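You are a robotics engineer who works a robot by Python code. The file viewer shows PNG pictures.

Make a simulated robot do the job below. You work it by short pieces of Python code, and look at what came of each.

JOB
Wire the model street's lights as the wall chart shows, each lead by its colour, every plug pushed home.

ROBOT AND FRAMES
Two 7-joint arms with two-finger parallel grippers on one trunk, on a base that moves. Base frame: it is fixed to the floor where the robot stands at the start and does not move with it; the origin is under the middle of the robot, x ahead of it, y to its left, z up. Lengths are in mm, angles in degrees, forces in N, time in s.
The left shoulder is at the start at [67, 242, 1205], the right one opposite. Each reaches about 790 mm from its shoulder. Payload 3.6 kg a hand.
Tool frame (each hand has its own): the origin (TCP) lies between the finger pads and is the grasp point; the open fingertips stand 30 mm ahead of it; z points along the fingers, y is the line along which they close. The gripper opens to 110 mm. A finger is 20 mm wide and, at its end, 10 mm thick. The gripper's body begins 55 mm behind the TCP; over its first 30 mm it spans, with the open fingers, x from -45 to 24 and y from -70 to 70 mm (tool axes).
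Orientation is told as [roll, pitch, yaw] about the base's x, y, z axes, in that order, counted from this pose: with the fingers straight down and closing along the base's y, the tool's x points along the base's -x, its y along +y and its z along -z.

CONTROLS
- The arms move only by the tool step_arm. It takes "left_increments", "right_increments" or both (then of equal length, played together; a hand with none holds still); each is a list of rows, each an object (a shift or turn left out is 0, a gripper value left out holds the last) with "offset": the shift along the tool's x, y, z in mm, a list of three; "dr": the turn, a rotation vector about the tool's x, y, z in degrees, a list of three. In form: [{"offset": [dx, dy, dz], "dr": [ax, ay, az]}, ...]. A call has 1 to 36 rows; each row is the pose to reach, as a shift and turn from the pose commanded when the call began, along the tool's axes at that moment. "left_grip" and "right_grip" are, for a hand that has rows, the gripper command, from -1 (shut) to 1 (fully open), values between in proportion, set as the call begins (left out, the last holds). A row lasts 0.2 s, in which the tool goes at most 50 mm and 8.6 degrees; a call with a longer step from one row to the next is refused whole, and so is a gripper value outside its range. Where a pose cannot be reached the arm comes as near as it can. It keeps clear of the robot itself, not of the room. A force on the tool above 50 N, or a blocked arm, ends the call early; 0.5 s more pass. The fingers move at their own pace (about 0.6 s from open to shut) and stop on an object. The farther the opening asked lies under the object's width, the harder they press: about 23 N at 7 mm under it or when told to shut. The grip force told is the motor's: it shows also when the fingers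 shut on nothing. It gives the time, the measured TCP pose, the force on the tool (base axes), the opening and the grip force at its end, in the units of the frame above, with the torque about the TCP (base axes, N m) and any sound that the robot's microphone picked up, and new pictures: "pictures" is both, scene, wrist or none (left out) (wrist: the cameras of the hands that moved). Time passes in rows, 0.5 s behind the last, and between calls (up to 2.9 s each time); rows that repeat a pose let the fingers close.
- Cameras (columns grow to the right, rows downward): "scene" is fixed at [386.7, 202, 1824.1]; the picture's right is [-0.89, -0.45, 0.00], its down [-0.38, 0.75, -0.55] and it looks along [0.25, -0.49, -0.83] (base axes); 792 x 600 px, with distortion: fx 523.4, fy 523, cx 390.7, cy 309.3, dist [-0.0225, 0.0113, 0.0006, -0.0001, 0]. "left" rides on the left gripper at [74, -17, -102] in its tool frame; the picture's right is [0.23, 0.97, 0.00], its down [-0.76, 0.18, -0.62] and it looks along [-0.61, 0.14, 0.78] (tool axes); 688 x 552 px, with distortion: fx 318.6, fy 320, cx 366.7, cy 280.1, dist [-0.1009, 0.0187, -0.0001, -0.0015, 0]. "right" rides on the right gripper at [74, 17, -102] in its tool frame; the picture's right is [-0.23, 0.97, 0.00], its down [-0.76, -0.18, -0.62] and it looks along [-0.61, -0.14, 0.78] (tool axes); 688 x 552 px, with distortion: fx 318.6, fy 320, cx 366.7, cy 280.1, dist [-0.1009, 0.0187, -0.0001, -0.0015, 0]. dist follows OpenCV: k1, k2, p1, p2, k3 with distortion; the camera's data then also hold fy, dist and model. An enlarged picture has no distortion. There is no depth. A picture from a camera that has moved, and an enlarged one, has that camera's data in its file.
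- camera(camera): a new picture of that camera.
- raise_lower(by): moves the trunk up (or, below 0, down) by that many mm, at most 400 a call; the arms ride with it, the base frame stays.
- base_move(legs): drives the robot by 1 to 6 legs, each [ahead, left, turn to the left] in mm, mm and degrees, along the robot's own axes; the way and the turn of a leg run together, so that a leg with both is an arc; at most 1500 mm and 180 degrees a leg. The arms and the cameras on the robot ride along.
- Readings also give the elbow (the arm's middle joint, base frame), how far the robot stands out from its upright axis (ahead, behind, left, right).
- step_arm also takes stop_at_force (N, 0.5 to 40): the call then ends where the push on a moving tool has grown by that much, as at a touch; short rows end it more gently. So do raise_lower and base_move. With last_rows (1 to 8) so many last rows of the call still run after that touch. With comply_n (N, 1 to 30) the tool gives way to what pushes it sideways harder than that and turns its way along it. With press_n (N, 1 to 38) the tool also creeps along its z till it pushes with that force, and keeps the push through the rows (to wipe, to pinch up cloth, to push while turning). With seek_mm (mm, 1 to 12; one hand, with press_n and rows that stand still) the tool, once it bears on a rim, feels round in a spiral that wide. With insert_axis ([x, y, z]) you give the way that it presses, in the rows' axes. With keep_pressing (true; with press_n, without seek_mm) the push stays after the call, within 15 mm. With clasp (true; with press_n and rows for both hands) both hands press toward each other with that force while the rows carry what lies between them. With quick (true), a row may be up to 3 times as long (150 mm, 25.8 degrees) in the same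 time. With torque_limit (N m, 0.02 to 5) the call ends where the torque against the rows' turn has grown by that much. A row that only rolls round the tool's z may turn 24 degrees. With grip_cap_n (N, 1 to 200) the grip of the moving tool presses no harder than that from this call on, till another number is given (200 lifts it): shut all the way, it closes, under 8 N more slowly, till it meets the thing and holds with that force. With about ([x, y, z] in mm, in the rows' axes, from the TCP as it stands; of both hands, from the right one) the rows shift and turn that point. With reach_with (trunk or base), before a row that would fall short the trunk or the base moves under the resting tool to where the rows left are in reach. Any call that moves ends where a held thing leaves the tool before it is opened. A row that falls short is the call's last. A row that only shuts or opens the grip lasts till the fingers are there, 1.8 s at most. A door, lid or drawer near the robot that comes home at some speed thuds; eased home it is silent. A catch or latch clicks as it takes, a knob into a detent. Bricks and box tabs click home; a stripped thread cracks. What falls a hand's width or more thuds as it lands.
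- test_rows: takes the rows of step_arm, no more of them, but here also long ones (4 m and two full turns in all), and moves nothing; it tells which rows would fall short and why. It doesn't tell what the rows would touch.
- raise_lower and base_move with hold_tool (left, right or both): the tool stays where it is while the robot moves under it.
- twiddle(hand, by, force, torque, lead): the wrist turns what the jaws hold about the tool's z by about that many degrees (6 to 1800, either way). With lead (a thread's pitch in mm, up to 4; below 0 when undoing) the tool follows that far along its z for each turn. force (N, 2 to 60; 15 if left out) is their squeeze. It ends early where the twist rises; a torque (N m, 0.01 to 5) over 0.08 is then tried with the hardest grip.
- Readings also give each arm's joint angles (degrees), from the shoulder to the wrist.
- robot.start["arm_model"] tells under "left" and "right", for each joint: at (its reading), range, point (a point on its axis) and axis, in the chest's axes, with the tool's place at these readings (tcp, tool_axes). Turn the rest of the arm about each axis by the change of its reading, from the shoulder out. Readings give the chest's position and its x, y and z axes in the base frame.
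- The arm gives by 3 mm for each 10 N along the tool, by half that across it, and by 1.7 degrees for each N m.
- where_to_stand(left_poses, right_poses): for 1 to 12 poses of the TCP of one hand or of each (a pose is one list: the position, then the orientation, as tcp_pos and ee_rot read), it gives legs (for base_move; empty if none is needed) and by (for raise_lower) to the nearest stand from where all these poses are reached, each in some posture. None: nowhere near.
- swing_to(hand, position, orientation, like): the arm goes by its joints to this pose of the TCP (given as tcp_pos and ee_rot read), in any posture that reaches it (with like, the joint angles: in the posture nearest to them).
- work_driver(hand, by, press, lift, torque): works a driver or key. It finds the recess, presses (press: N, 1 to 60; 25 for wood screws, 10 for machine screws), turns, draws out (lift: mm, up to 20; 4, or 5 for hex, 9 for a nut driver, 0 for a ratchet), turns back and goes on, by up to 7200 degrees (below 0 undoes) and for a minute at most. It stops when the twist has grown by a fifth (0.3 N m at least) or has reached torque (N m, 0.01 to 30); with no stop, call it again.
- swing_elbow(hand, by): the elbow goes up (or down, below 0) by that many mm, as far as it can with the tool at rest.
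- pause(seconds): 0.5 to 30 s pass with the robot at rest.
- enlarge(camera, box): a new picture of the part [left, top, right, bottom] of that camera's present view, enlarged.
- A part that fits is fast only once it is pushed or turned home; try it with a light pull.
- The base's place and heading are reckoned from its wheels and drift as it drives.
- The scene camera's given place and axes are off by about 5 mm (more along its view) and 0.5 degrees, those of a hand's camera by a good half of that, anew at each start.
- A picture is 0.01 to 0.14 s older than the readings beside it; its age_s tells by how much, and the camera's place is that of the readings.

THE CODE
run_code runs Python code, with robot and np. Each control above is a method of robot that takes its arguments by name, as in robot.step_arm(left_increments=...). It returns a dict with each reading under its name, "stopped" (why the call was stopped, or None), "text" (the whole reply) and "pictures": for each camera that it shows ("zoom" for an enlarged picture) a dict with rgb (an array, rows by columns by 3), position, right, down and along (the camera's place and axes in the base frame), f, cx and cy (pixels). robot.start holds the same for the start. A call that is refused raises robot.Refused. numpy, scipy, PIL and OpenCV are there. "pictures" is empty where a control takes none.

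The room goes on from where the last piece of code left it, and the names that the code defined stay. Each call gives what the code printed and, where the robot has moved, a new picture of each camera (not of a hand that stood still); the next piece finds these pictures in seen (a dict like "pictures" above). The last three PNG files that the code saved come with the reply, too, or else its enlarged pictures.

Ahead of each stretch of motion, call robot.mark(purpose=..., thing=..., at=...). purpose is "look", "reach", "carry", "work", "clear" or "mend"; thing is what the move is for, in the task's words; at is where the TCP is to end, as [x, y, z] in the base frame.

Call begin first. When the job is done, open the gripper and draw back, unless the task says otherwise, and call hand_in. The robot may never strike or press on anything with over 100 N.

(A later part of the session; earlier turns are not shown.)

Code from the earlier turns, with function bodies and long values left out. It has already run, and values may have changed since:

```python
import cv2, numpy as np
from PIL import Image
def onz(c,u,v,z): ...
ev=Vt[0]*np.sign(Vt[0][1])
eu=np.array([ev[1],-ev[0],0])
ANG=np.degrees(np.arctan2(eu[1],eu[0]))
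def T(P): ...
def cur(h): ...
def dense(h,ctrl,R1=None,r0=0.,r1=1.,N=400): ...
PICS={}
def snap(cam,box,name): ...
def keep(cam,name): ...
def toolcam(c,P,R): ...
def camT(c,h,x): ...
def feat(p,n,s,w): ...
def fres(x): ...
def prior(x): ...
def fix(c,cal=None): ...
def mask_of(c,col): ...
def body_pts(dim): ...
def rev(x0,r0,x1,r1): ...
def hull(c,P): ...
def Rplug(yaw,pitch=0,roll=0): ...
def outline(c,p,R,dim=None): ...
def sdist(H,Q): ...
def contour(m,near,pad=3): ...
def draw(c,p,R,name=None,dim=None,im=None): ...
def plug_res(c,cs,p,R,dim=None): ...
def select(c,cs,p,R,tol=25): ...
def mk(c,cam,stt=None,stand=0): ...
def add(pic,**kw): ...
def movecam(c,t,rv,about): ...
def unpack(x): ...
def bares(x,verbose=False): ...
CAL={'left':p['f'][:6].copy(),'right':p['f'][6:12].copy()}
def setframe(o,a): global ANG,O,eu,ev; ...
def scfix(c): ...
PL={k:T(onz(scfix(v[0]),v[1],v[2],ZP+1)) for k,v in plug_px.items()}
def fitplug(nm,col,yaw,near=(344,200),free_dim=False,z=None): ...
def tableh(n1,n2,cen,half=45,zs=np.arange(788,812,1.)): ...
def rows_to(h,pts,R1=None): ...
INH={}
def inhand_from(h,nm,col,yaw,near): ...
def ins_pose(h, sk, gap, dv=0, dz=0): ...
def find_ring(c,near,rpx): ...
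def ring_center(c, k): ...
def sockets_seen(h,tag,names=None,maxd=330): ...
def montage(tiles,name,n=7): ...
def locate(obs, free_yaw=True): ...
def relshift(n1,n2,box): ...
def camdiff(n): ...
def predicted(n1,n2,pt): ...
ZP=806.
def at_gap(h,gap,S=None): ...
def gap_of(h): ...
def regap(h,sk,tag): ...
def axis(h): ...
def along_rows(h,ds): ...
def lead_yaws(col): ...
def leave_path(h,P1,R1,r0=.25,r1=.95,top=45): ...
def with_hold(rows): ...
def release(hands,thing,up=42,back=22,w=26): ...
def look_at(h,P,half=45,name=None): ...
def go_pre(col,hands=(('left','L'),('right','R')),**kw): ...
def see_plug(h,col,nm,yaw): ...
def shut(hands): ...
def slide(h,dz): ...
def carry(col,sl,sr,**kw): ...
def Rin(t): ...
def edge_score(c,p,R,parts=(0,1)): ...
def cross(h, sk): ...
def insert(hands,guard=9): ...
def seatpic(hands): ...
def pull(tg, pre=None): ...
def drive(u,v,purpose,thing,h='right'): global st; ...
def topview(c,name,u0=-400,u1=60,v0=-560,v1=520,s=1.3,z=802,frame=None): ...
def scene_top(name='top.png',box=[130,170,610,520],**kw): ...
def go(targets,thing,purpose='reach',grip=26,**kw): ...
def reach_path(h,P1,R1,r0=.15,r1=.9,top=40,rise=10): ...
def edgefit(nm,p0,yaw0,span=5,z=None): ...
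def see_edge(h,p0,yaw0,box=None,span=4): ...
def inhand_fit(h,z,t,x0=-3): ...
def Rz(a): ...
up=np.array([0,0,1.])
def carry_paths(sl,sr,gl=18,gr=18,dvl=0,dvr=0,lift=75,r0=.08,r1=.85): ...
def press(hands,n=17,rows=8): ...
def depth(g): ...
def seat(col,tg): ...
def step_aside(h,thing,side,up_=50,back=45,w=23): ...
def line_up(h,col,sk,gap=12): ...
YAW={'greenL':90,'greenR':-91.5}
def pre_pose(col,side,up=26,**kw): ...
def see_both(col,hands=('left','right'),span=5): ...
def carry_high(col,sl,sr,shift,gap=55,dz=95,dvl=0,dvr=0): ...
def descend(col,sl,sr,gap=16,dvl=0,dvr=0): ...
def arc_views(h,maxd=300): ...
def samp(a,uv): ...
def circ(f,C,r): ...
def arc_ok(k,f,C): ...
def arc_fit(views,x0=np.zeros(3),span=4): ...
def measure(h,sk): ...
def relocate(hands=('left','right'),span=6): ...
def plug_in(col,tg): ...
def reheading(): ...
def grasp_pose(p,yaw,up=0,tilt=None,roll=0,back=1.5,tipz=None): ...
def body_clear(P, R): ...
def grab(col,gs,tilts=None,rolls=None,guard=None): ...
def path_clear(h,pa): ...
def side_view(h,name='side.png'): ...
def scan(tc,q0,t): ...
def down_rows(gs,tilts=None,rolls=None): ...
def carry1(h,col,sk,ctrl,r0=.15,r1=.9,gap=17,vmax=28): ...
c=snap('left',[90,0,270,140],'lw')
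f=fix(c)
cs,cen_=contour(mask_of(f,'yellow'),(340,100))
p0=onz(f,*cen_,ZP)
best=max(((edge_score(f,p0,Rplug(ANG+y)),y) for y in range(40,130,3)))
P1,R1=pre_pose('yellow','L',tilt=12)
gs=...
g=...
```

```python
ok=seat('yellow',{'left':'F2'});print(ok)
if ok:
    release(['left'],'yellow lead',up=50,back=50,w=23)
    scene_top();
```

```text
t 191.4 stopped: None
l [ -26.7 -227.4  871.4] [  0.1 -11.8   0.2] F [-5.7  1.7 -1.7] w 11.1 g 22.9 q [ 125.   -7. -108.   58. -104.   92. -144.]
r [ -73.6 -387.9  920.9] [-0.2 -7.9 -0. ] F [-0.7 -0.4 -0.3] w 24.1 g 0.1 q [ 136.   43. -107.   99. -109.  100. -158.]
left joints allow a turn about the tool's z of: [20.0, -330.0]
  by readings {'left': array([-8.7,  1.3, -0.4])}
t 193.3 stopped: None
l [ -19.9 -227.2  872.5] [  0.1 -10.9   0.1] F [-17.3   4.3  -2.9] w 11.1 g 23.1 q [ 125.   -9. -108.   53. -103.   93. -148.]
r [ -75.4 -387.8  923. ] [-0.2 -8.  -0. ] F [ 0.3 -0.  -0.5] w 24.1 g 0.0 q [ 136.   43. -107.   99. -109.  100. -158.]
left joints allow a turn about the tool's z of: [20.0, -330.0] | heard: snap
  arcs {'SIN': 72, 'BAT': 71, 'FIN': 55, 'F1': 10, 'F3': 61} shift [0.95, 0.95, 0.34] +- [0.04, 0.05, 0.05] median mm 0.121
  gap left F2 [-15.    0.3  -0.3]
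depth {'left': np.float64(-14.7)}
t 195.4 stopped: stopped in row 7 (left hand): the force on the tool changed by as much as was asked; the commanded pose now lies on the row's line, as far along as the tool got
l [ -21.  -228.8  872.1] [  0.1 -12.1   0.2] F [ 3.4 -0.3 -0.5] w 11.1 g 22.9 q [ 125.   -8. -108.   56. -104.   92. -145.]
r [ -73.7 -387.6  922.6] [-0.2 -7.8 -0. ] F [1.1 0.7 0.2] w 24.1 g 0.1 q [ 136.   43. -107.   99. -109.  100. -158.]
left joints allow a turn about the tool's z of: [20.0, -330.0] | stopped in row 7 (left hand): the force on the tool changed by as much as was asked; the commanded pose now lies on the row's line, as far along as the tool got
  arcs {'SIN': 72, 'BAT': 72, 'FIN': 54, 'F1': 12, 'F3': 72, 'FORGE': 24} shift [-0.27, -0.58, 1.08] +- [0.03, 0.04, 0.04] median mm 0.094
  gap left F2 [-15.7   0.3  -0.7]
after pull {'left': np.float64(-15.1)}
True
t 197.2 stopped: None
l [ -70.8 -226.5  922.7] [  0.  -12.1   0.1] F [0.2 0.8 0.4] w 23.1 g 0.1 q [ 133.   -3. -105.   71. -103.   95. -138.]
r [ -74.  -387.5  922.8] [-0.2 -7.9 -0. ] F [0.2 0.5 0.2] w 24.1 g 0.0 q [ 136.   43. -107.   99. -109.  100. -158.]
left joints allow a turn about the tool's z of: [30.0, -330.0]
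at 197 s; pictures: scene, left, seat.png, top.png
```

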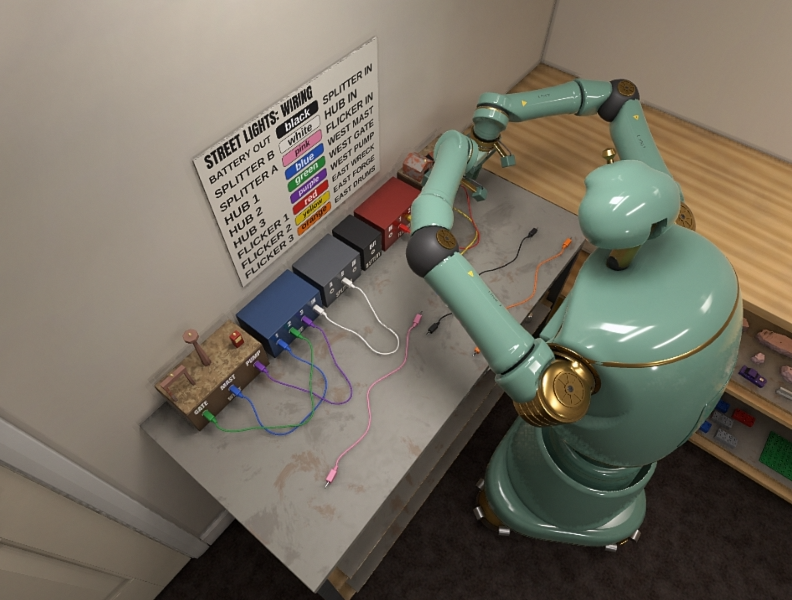

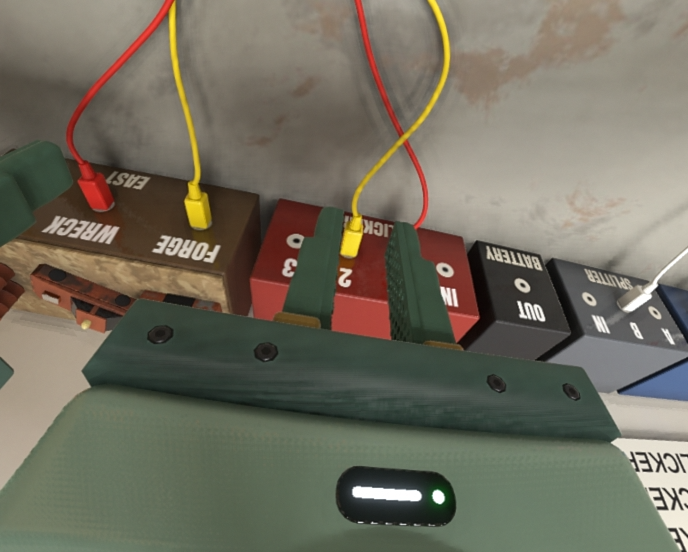

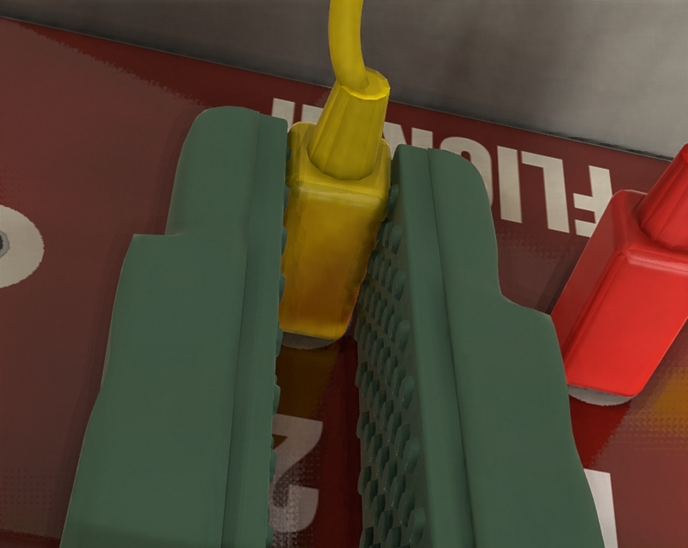

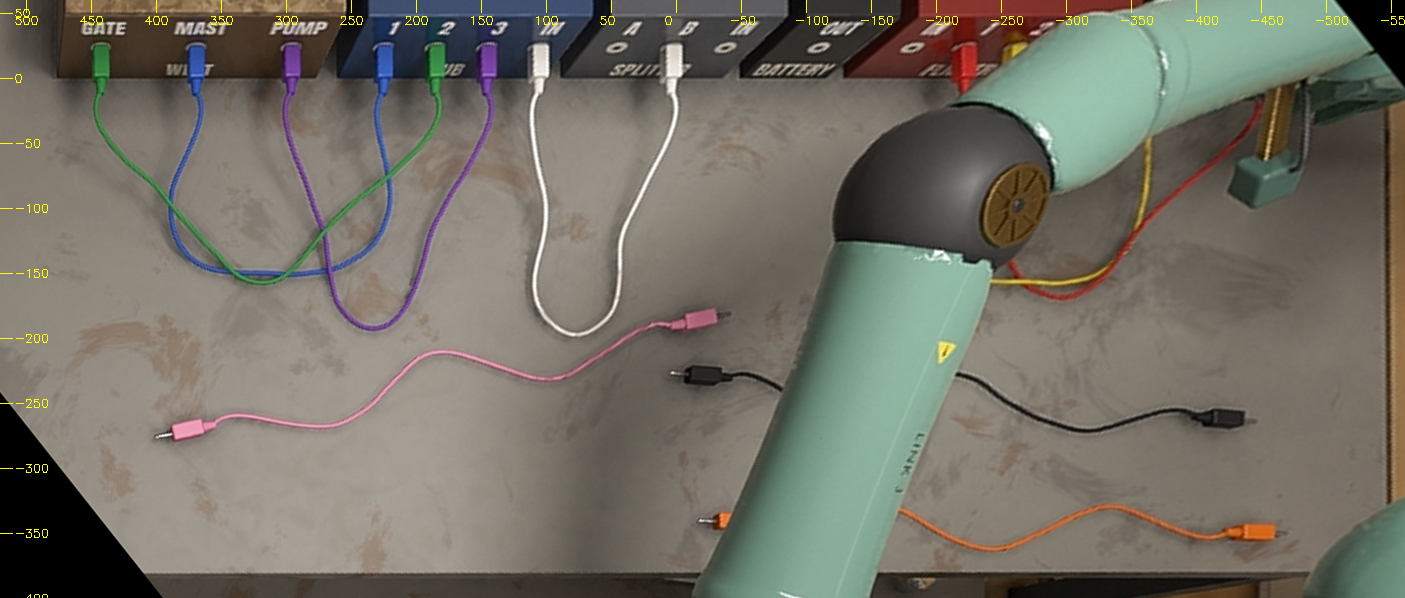

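```python
drive(-680,0,'reach','pink lead')
relocate();reheading()
if go({'left':pre_pose('pink','L'),'right':pre_pose('pink','R')},'pink lead',grip=24):
    gs=see_both('pink')
```

```text
t 198.9 stopped: None
l [-84.2 -57.8 923.5] [  0.  -12.    0.3] F [-0.3 -0.2 -0.3] w 23.1 g 0.2 q [ 133.   -3. -105.   71. -103.   95. -138.]
r [ -86.7 -218.1  921.8] [-0.2 -7.9  0.1] F [-0.   1.4  0.3] w 24.1 g 0.0 q [ 136.   43. -107.   99. -109.  100. -158.]
robot [-676.2    5.1] 0.1845411356600497
  arcs {'HIN': 36, 'SA': 69, 'SB': 34, 'SIN': 6, 'FIN': 57, 'F1': 13, 'F2': 26, 'F3': 66} shift [-0.06, 0.16, 0.41] +- [0.04, 0.03, 0.04] median mm 0.088
  arcs {'SIN': 72, 'BAT': 71, 'FIN': 58, 'FORGE': 6} shift [-0.3, -0.05, 0.04] +- [0.1, 0.07, 0.1] median mm 0.106
  seen ['SA', 'FIN', 'F3'] shift [0.09, -0.08, 0.45, 0.09, 0.02] +- [0.15, 0.17, 0.14, 0.08, 0.08] rms mm 0.01 ring r [7.  7.1 7. ]
    {'SA': [0.0, -0.0], 'FIN': [-0.01, 0.01], 'F3': [0.01, -0.01]}
  seen ['SIN', 'BAT', 'FIN', 'DRUMS'] shift [0.53, 0.28, -0.6, 0.08, 0.07] +- [0.16, 0.16, 0.16, 0.05, 0.05] rms mm 0.02 ring r [7.  7.  7.1 7. ]
    {'SIN': [0.0, -0.02], 'BAT': [0.03, 0.02], 'FIN': [-0.03, 0.01], 'DRUMS': [0.0, -0.01]}
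19 every row is in reach
t 203.3 stopped: None
l [-268.3  363.3  857.6] [ -0.2 -10.1 102. ] F [ 0.7 -0.6  0.5] w 24.0 g 0.0 q [ 144.   78. -119.  133. -128.  121.  -66.]
r [-192.5   -5.4  858.7] [  0.3 -10.1 -78.1] F [ 0.1  0.6 -0.6] w 24.1 g 0.1 q [ 124.    9.  -98.  100. -116.  112.  -49.]
left joints allow a turn about the tool's z of: [110.0, -240.0] | right joints allow a turn about the tool's z of: [250.0, -120.0]
lp [-271.2  377.5  806. ] 101.7 moved [ 0.5  1.  -0.2]
rp [-187.5  -16.2  806. ] -78.0 moved [ 1.3 -2.2  0.1]
at 203 s; pictures: scene, right, left, rings.png, fit.png
```

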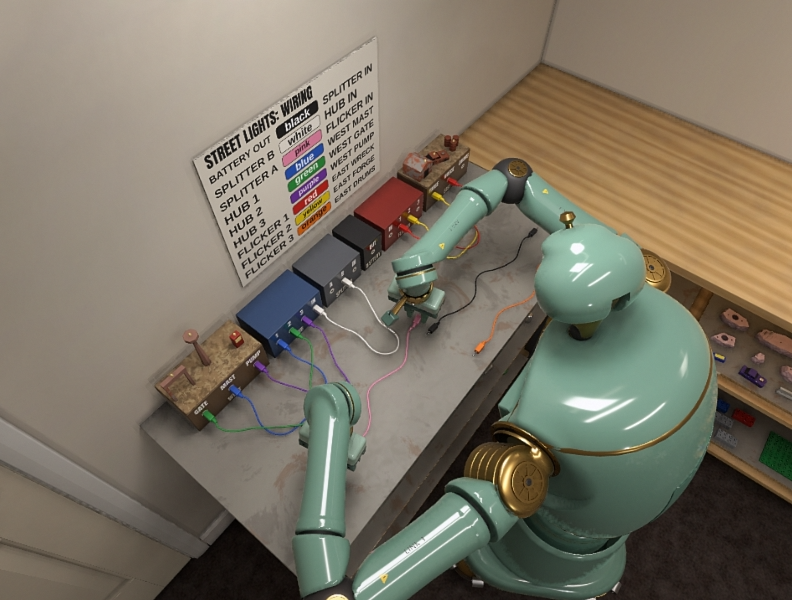

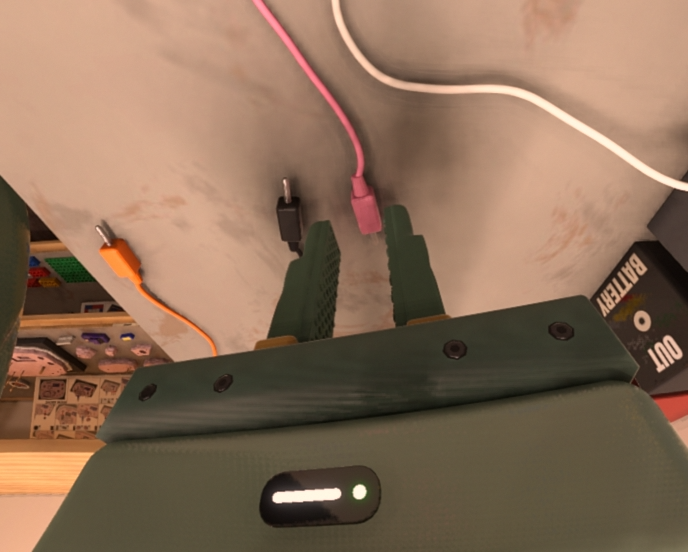

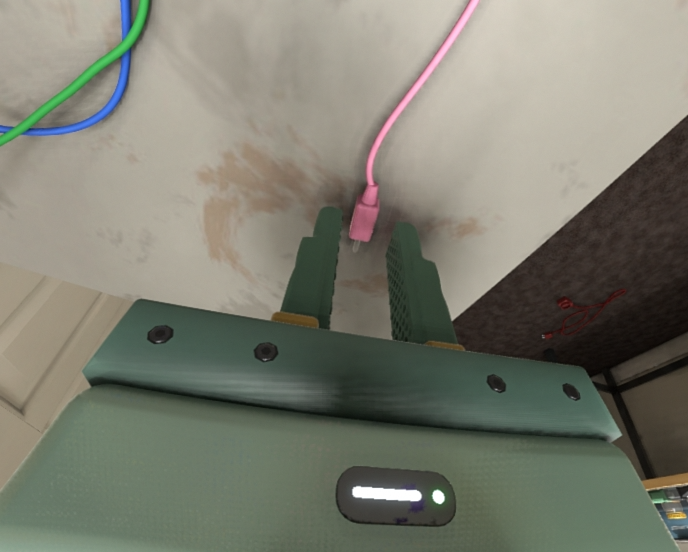

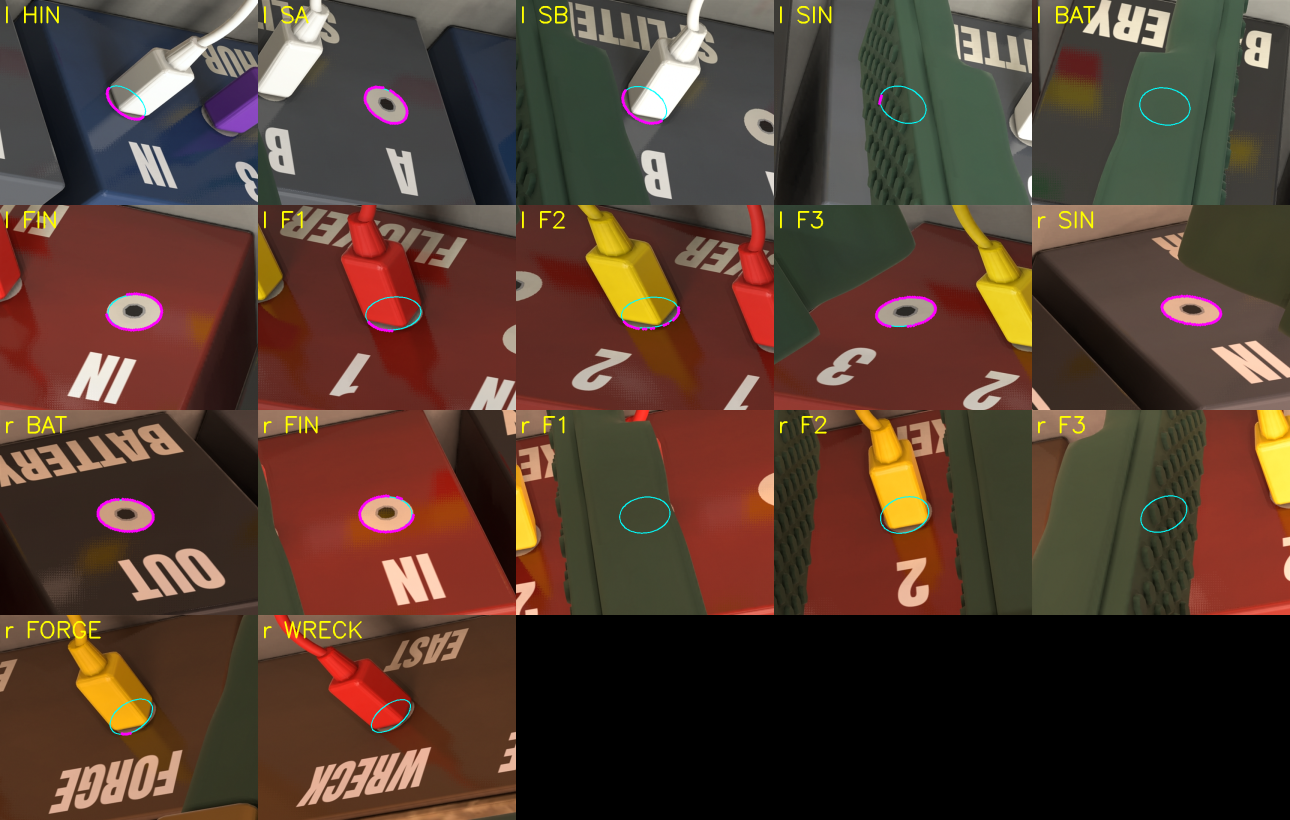

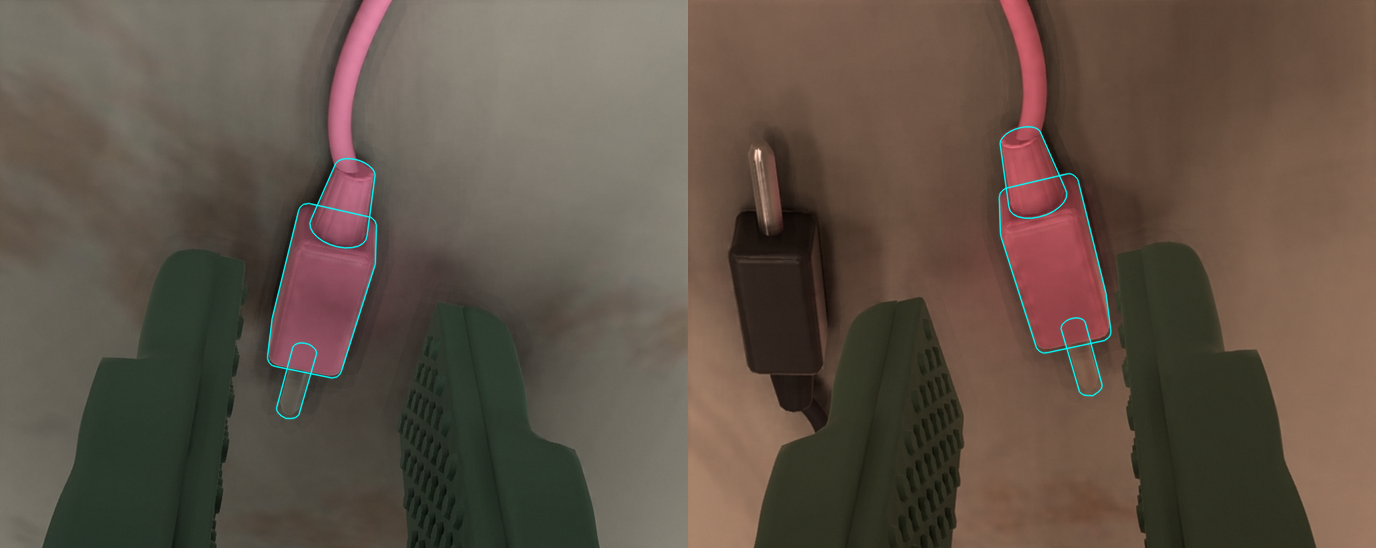

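```python
def depth_scan(h):
    s=scan(camT(PICS[h[0]+'h'],h,CAL[h]),*INH[h]);z=np.array([a for a,_,_ in s]);v=np.array([a for _,_,a in s]);i=int(np.clip(v.argmax(),1,len(v)-2))
    zz=z[i]+.5*(v[i-1]-v[i+1])/(v[i-1]-2*v[i]+v[i+1]);print('  scan',h,round(zz-.9,1),'reckoned',INH[h][0][2].round(1));return zz-.9
if grab('pink',gs):
    depth_scan('left');depth_scan('right')
    if carry('pink','SA','FIN',lift=105,gl=17,gr=17):
        _,t1=measure('left','SA');_,t2=measure('right','FIN');montage(t1+t2,'rings.png',5)
```

```text
t 204.9 stopped: None
l [-268.8  370.3  831.7] [ -0.2 -10.1 101.5] F [ 0.2 -0.6 -0.7] w 24.0 g 0.0 q [ 140.   80. -120.  134. -130.  117.  -65.]
r [-188.5   -8.3  832.8] [ -0.1  -9.7 -78.1] F [-0.3 -1.1 -0.1] w 24.1 g 0.0 q [ 121.    9. -100.  100. -118.  109.  -48.]
left joints allow a turn about the tool's z of: [110.0, -240.0] | right joints allow a turn about the tool's z of: [240.0, -130.0]
t 205.5 stopped: None
l [-268.1  369.9  832.9] [ -0.2 -10.1 101.5] F [0.1 0.7 1. ] w 11.0 g 23.1 q [ 140.   80. -120.  134. -130.  117.  -66.]
r [-188.7   -8.7  833.3] [ -0.1  -9.7 -78.1] F [-0.3 -0.3 -0.3] w 11.2 g 23.1 q [ 121.    9. -100.  100. -118.  109.  -48.]
left joints allow a turn about the tool's z of: [110.0, -240.0] | right joints allow a turn about the tool's z of: [240.0, -130.0]
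  in hand left [-2.7  0.  27.4] 10.1
  in hand right [-3.   0.  27.8] 9.7
  scan left 27.9 reckoned 27.4
  scan right 26.8 reckoned 27.8
17 every row is in reach
t 210.0 stopped: None
l [-52.2  67.  871.3] [ -0.4 -10.1   0.1] F [ 0.1 -0.3 -0.1] w 10.9 g 22.9 q [ 127.   17. -106.   83. -108.   91. -143.]
r [ -53.7 -148.7  871.4] [ 0.  -9.8  0. ] F [ 0.  -0.2 -0.5] w 11.2 g 22.8 q [ 128.   31. -107.   91. -110.   92. -149.]
left joints allow a turn about the tool's z of: [30.0, -340.0] | right joints allow a turn about the tool's z of: [350.0, -20.0]
  arcs {'H2': 6, 'H3': 7, 'HIN': 8, 'SA': 11, 'SB': 32, 'SIN': 72, 'BAT': 54} shift [0.11, -1.89, -0.0] +- [0.11, 0.06, 0.08] median mm 0.099
  gap left SA [17.4  2.7 -0.2]
  arcs {'SIN': 72, 'BAT': 72, 'FIN': 28, 'F1': 8, 'F2': 19, 'F3': 64, 'FORGE': 12} shift [-1.18, 0.09, -0.09] +- [0.04, 0.04, 0.05] median mm 0.11
  gap right FIN [17.3  3.2 -0.3]
at 210 s; pictures: scene, right, left, held.png, rings.png
```

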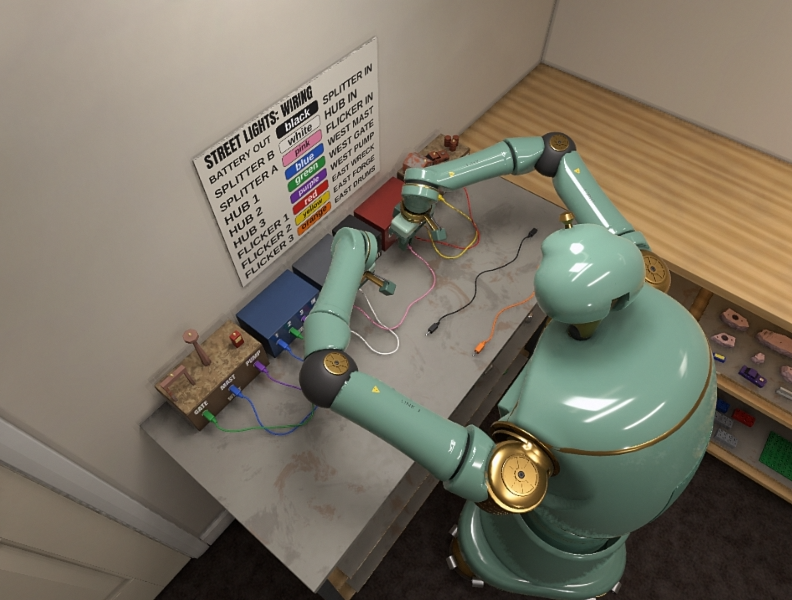

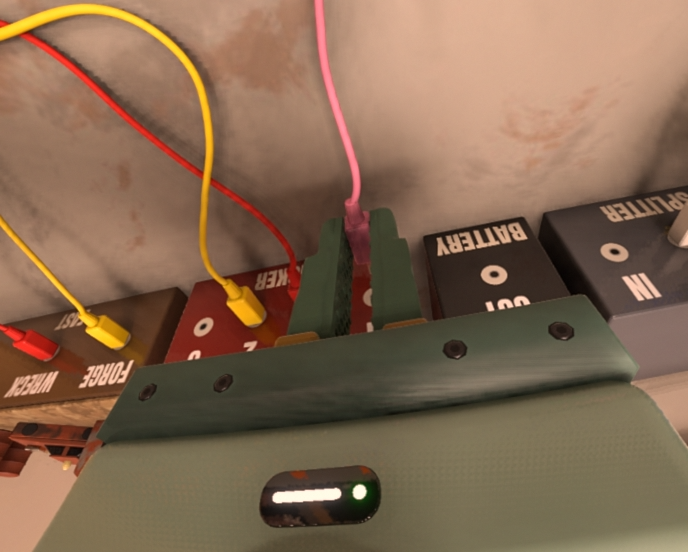

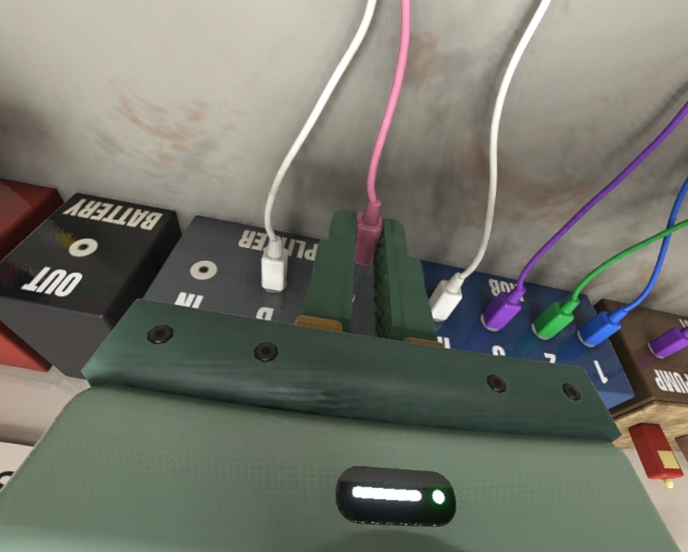

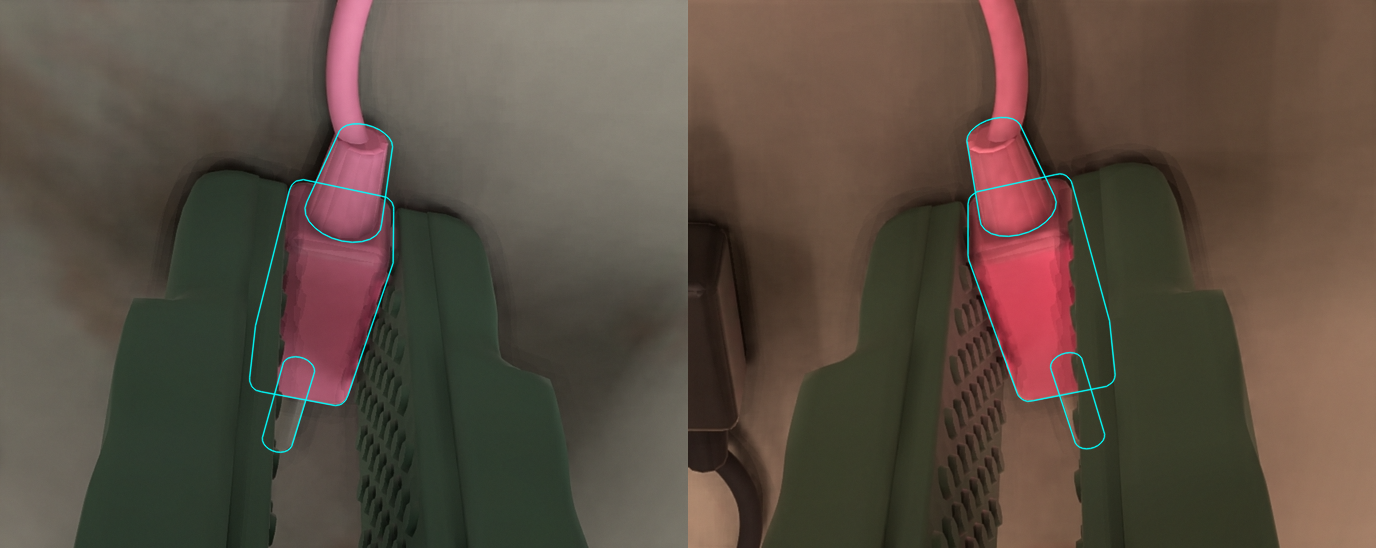

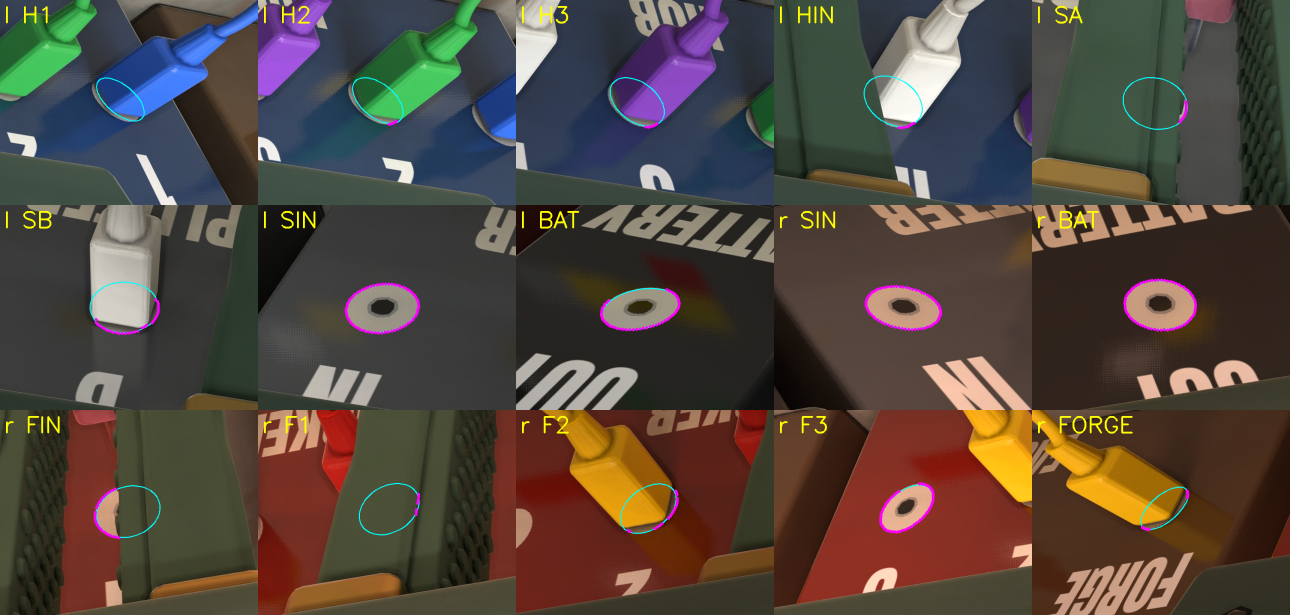

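```python
ok=seat('pink',{'left':'SA','right':'FIN'});print(ok)
```

```text
t 212.4 stopped: None
l [-25.   65.9 872.1] [ 0.  -9.4  0. ] F [-3.8 -2.  -1.5] w 10.9 g 23.0 q [ 126.   13. -107.   73. -107.   92. -150.]
r [ -24.1 -153.1  871.4] [-0.4 -9.   0.1] F [-6.5 -0.5 -1.1] w 11.2 g 22.7 q [ 127.   27. -108.   81. -109.   93. -156.]
left joints allow a turn about the tool's z of: [20.0, -340.0] | right joints allow a turn about the tool's z of: [350.0, -10.0]
  by readings {'left': array([-9.5,  1.7,  0.2]), 'right': array([-11.9,  -1.5,  -0.8])}
t 214.2 stopped: None
l [-17.8  65.2 870.3] [ 0.2 -8.9  0.1] F [-11.    1.4  -2.3] w 10.9 g 22.9 q [ 125.   12. -107.   69. -106.   93. -152.]
r [ -18.4 -152.1  872.9] [-0.5 -8.8  0.1] F [-15.8  -0.6  -2.3] w 11.2 g 23.1 q [ 126.   26. -108.   78. -108.   93. -157.]
left joints allow a turn about the tool's z of: [20.0, -340.0] | right joints allow a turn about the tool's z of: [350.0, -10.0] | heard: snap, snap
  arcs {'H1': 8, 'H2': 10, 'H3': 36, 'HIN': 36, 'SA': 12, 'SB': 35, 'SIN': 58, 'BAT': 30} shift [0.69, -0.75, -0.63] +- [0.05, 0.04, 0.07] median mm 0.121
  gap left SA [-15.9   0.1  -1.3]
  arcs {'SIN': 72, 'BAT': 72, 'F1': 10, 'F2': 25, 'F3': 61, 'FORGE': 8} shift [0.68, -0.32, 1.13] +- [0.03, 0.04, 0.05] median mm 0.101
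  gap right FIN [-15.7  -0.   -0.7]
depth {'left': np.float64(-14.9), 'right': np.float64(-15.2)}
t 216.4 stopped: stopped in row 7 (right hand): the force on the tool changed by as much as was asked; the commanded pose now lies on the row's line, as far along as the tool got
l [-18.2  65.4 870. ] [-0.1 -9.7  0. ] F [-0.1 -3.   0.6] w 10.9 g 23.6 q [ 126.   13. -107.   72. -106.   92. -151.]
r [ -18.9 -152.2  872.4] [-0.4 -9.8  0.1] F [ 2.6  0.7 -0.8] w 11.2 g 23.3 q [ 127.   27. -108.   81. -109.   92. -156.]
left joints allow a turn about the tool's z of: [20.0, -340.0] | right joints allow a turn about the tool's z of: [350.0, -10.0] | stopped in row 7 (right hand): the force on the tool changed by as much as was asked; the commanded pose now lies on the row's line, as far along as the tool got
  arcs {'H1': 11, 'H2': 13, 'H3': 37, 'HIN': 36, 'SA': 12, 'SB': 33, 'SIN': 70, 'BAT': 48} shift [0.66, -0.85, -0.48] +- [0.06, 0.04, 0.06] median mm 0.092
  gap left SA [-16.    0.2  -1.2]
  arcs {'SIN': 72, 'BAT': 72, 'F2': 21, 'F3': 57, 'FORGE': 6} shift [0.66, -0.44, 1.11] +- [0.04, 0.04, 0.05] median mm 0.095
  gap right FIN [-15.7   0.   -0.5]
after pull {'left': np.float64(-15.0), 'right': np.float64(-15.3)}
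True
at 216 s; pictures: scene, right, left, seat.png
```

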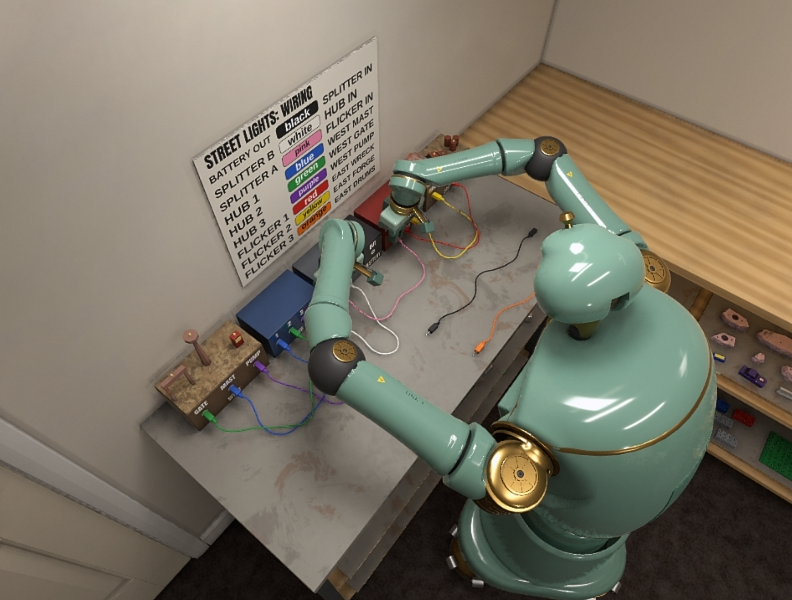

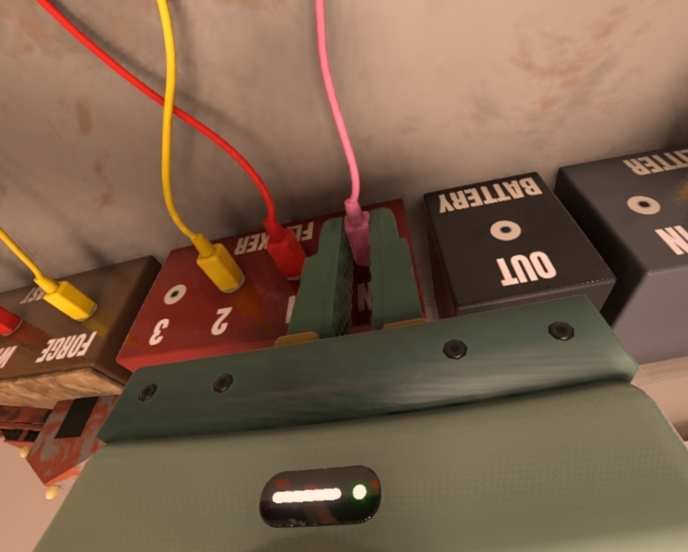

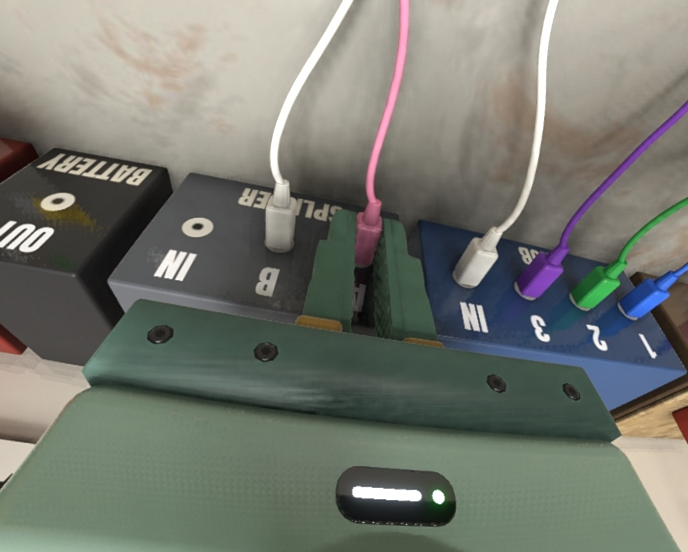

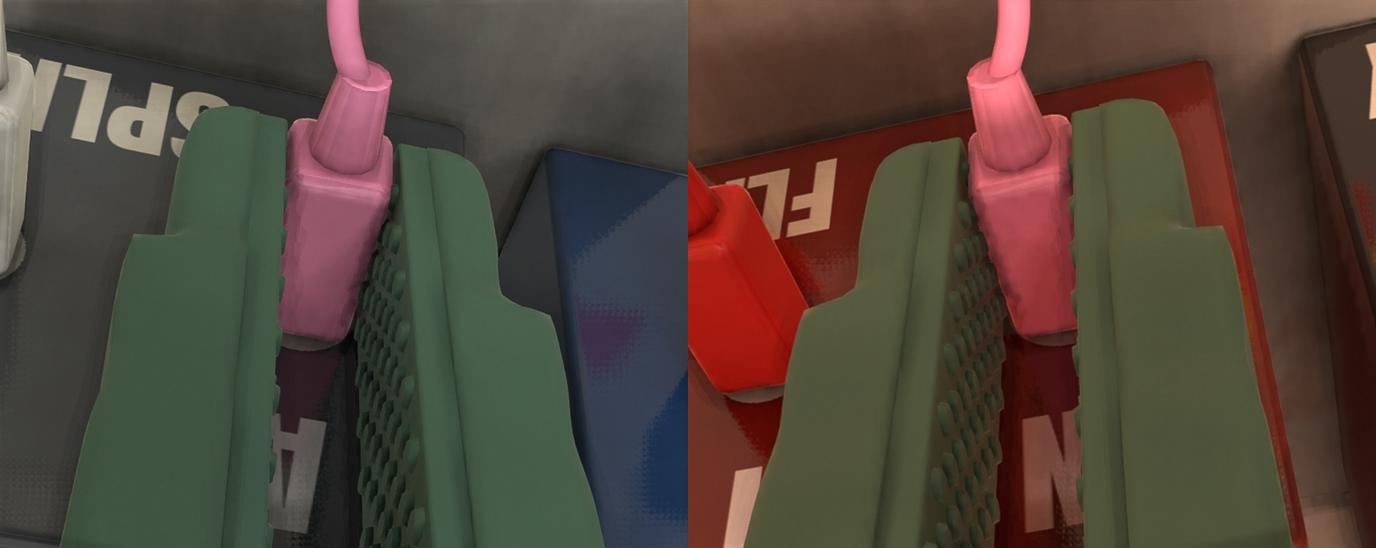

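```python
release(['left','right'],'pink lead',up=48,back=40,w=24)
if go({'left':pre_pose('black','L'),'right':pre_pose('black','R')},'black lead',grip=24):
    gs=see_both('black')
```

```text
t 219.1 stopped: None
l [-59.8  65.  917.3] [  0.2 -10.   -0.2] F [ 0.4 -0.   0.5] w 24.1 g 0.1 q [ 133.   16. -106.   82. -106.   96. -146.]
r [ -59.4 -153.1  919.1] [-0.5 -9.8  0.1] F [-0.1  0.4 -0.3] w 24.1 g 0.0 q [ 134.   31. -106.   90. -108.   98. -153.]
left joints allow a turn about the tool's z of: [20.0, -340.0] | right joints allow a turn about the tool's z of: [350.0, -20.0]
17 every row is in reach
t 223.0 stopped: None
l [-230.8  -32.2  860.6] [  0.1 -10.2  85.2] F [-0.5  0.8  0.3] w 24.1 g 0.1 q [ 124.    1.  -98.   98. -112.  110.  -36.]
r [-264.2 -405.4  858.3] [ -0.3  -9.6 -95. ] F [ 0.   0.  -0.1] w 24.1 g 0.0 q [ 142.   86. -116.  129. -135.  126.  -87.]
left joints allow a turn about the tool's z of: [140.0, -230.0] | right joints allow a turn about the tool's z of: [260.0, -80.0]
lp [-230.4  -17.   806. ] 86.0 moved [-0.4  2.4  1. ]
rp [-264.2 -415.5  806. ] -95.5 moved [ 0.5  1.9 -0.6]
at 223 s; pictures: scene, right, left, fit.png
```

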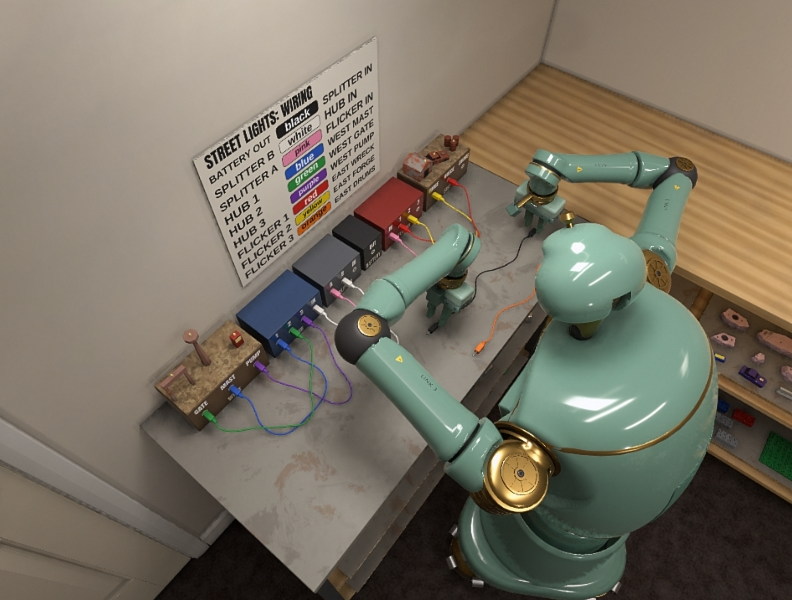

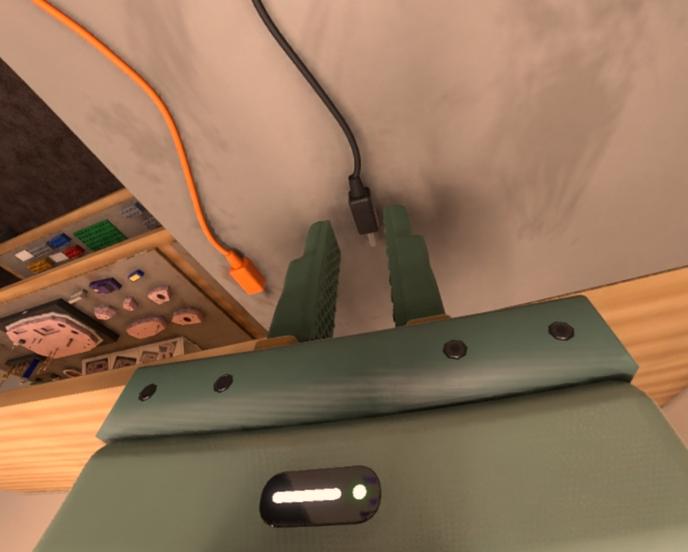

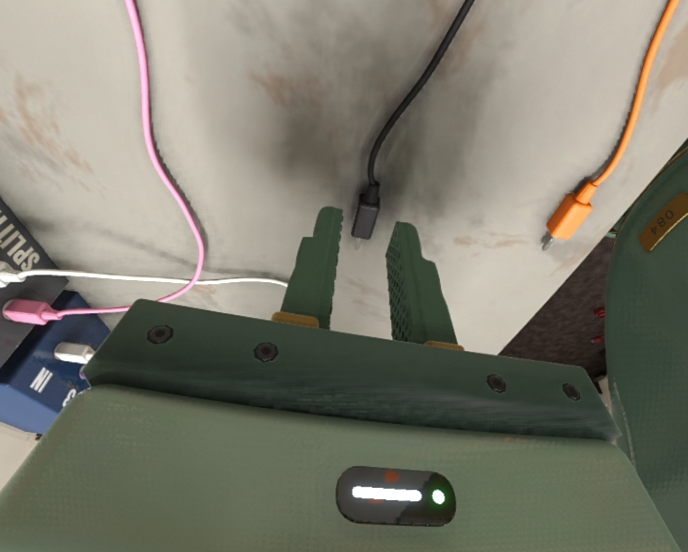

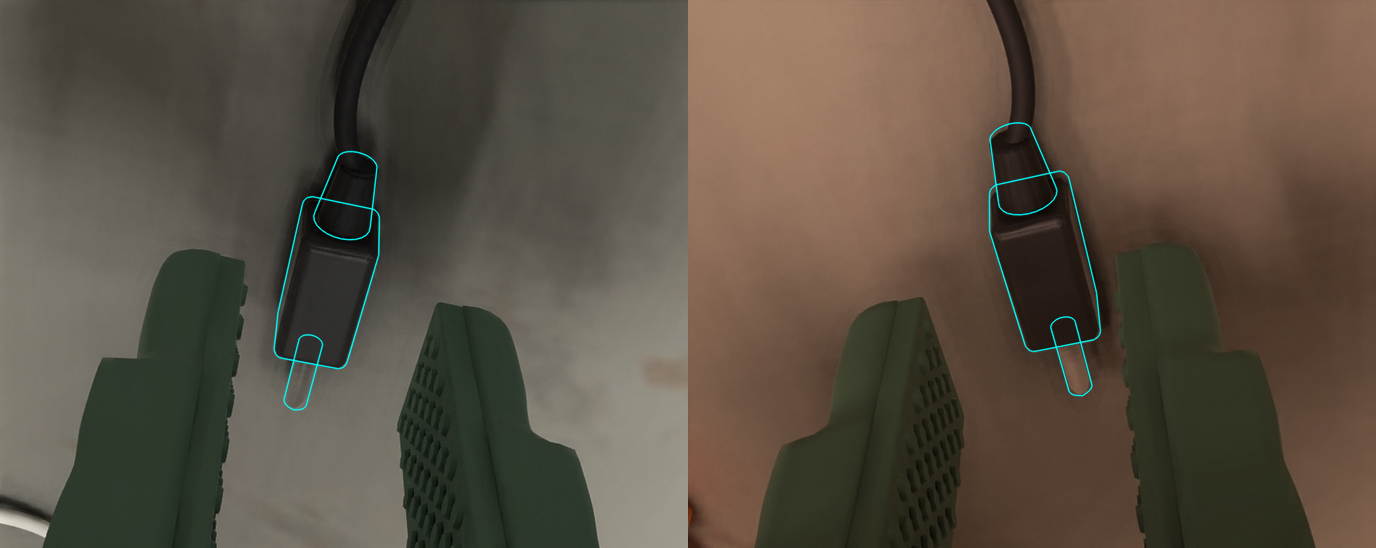

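```python
def carry_paths(sl,sr,gl=18,gr=18,dvl=0,dvr=0,lift=75,r0=.08,r1=.85,dzl=0,dzr=0):
    out={}
    for h,s,g,dv,dz in(('left',sl,gl,dvl,dzl),('right',sr,gr,dvr,dzr)):
        P0,_=cur(h);P1,R1=ins_pose(h,s,g,dv,dz);mid=P0*.4+P1*.6;mid[2]=max(P0[2]+lift,P1[2]-dz+60)+10
        out[h]=dense(h,[P0+[0,0,lift],mid,P1-25*eu+[0,0,50-dz*.6],P1],R1,r0,r1)
    return out
if grab('black',gs):
    depth_scan('left');depth_scan('right')
    if carry('black','SIN','BAT',lift=105,gl=17,gr=20,dvr=-76,dzr=30):
        _,t1=measure('left','SIN');_,t2=measure('right','BAT');montage(t1+t2,'rings.png',5)
```

```text
t 224.6 stopped: None
l [-230.5  -25.7  832.8] [-0.1 -9.7 86. ] F [-0.5  0.1 -0.2] w 24.1 g 0.0 q [ 121.    2. -100.  100. -114.  108.  -32.]
r [-263.8 -407.   833.1] [  0.1 -10.  -95.3] F [-0.  -0.3 -0.5] w 24.1 g 0.0 q [ 138.   86. -117.  130. -136.  120.  -83.]
left joints allow a turn about the tool's z of: [140.0, -230.0] | right joints allow a turn about the tool's z of: [250.0, -90.0]
t 225.1 stopped: None
l [-230.   -25.3  832.4] [-0.1 -9.7 86. ] F [ 0.8 -0.6  0.1] w 11.0 g 23.1 q [ 121.    2. -100.  100. -114.  108.  -33.]
r [-263.1 -406.9  833.5] [  0.  -10.  -95.3] F [-0.3  0.   0.1] w 11.1 g 22.7 q [ 138.   86. -117.  129. -136.  120.  -83.]
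left joints allow a turn about the tool's z of: [140.0, -230.0] | right joints allow a turn about the tool's z of: [250.0, -90.0]
  in hand left [-3.4  0.  27.6] 9.7
  in hand right [-3.5  0.  28.1] 10.0
  scan left 28.4 reckoned 27.6
  scan right 28.7 reckoned 28.1
17 every row is in reach
t 229.0 stopped: None
l [-51.9 -13.1 869.5] [-0.1 -9.4  0.3] F [-0.1 -0.8  0.5] w 10.9 g 23.3 q [ 126.    3. -106.   70. -106.   93. -142.]
r [ -53.9 -159.6  901.5] [-0.1 -9.9 -0.4] F [-0.4  0.2 -0.2] w 11.1 g 22.9 q [ 131.   32. -107.   90. -109.   96. -152.]
left joints allow a turn about the tool's z of: [30.0, -330.0] | right joints allow a turn about the tool's z of: [350.0, -20.0]
  arcs {'H2': 13, 'H3': 37, 'HIN': 36, 'SA': 35, 'SIN': 12, 'BAT': 48, 'FIN': 10} shift [1.72, -0.49, -0.49] +- [0.07, 0.06, 0.06] median mm 0.083
  gap left SIN [18.3  1.7 -1.8]
  arcs {'SIN': 72, 'BAT': 64, 'F2': 6, 'F3': 11} shift [1.63, -0.11, 0.65] +- [0.08, 0.05, 0.08] median mm 0.099
  gap right BAT [ 19.7 -76.6  28.7]
at 229 s; pictures: scene, right, left, held.png, rings.png
```

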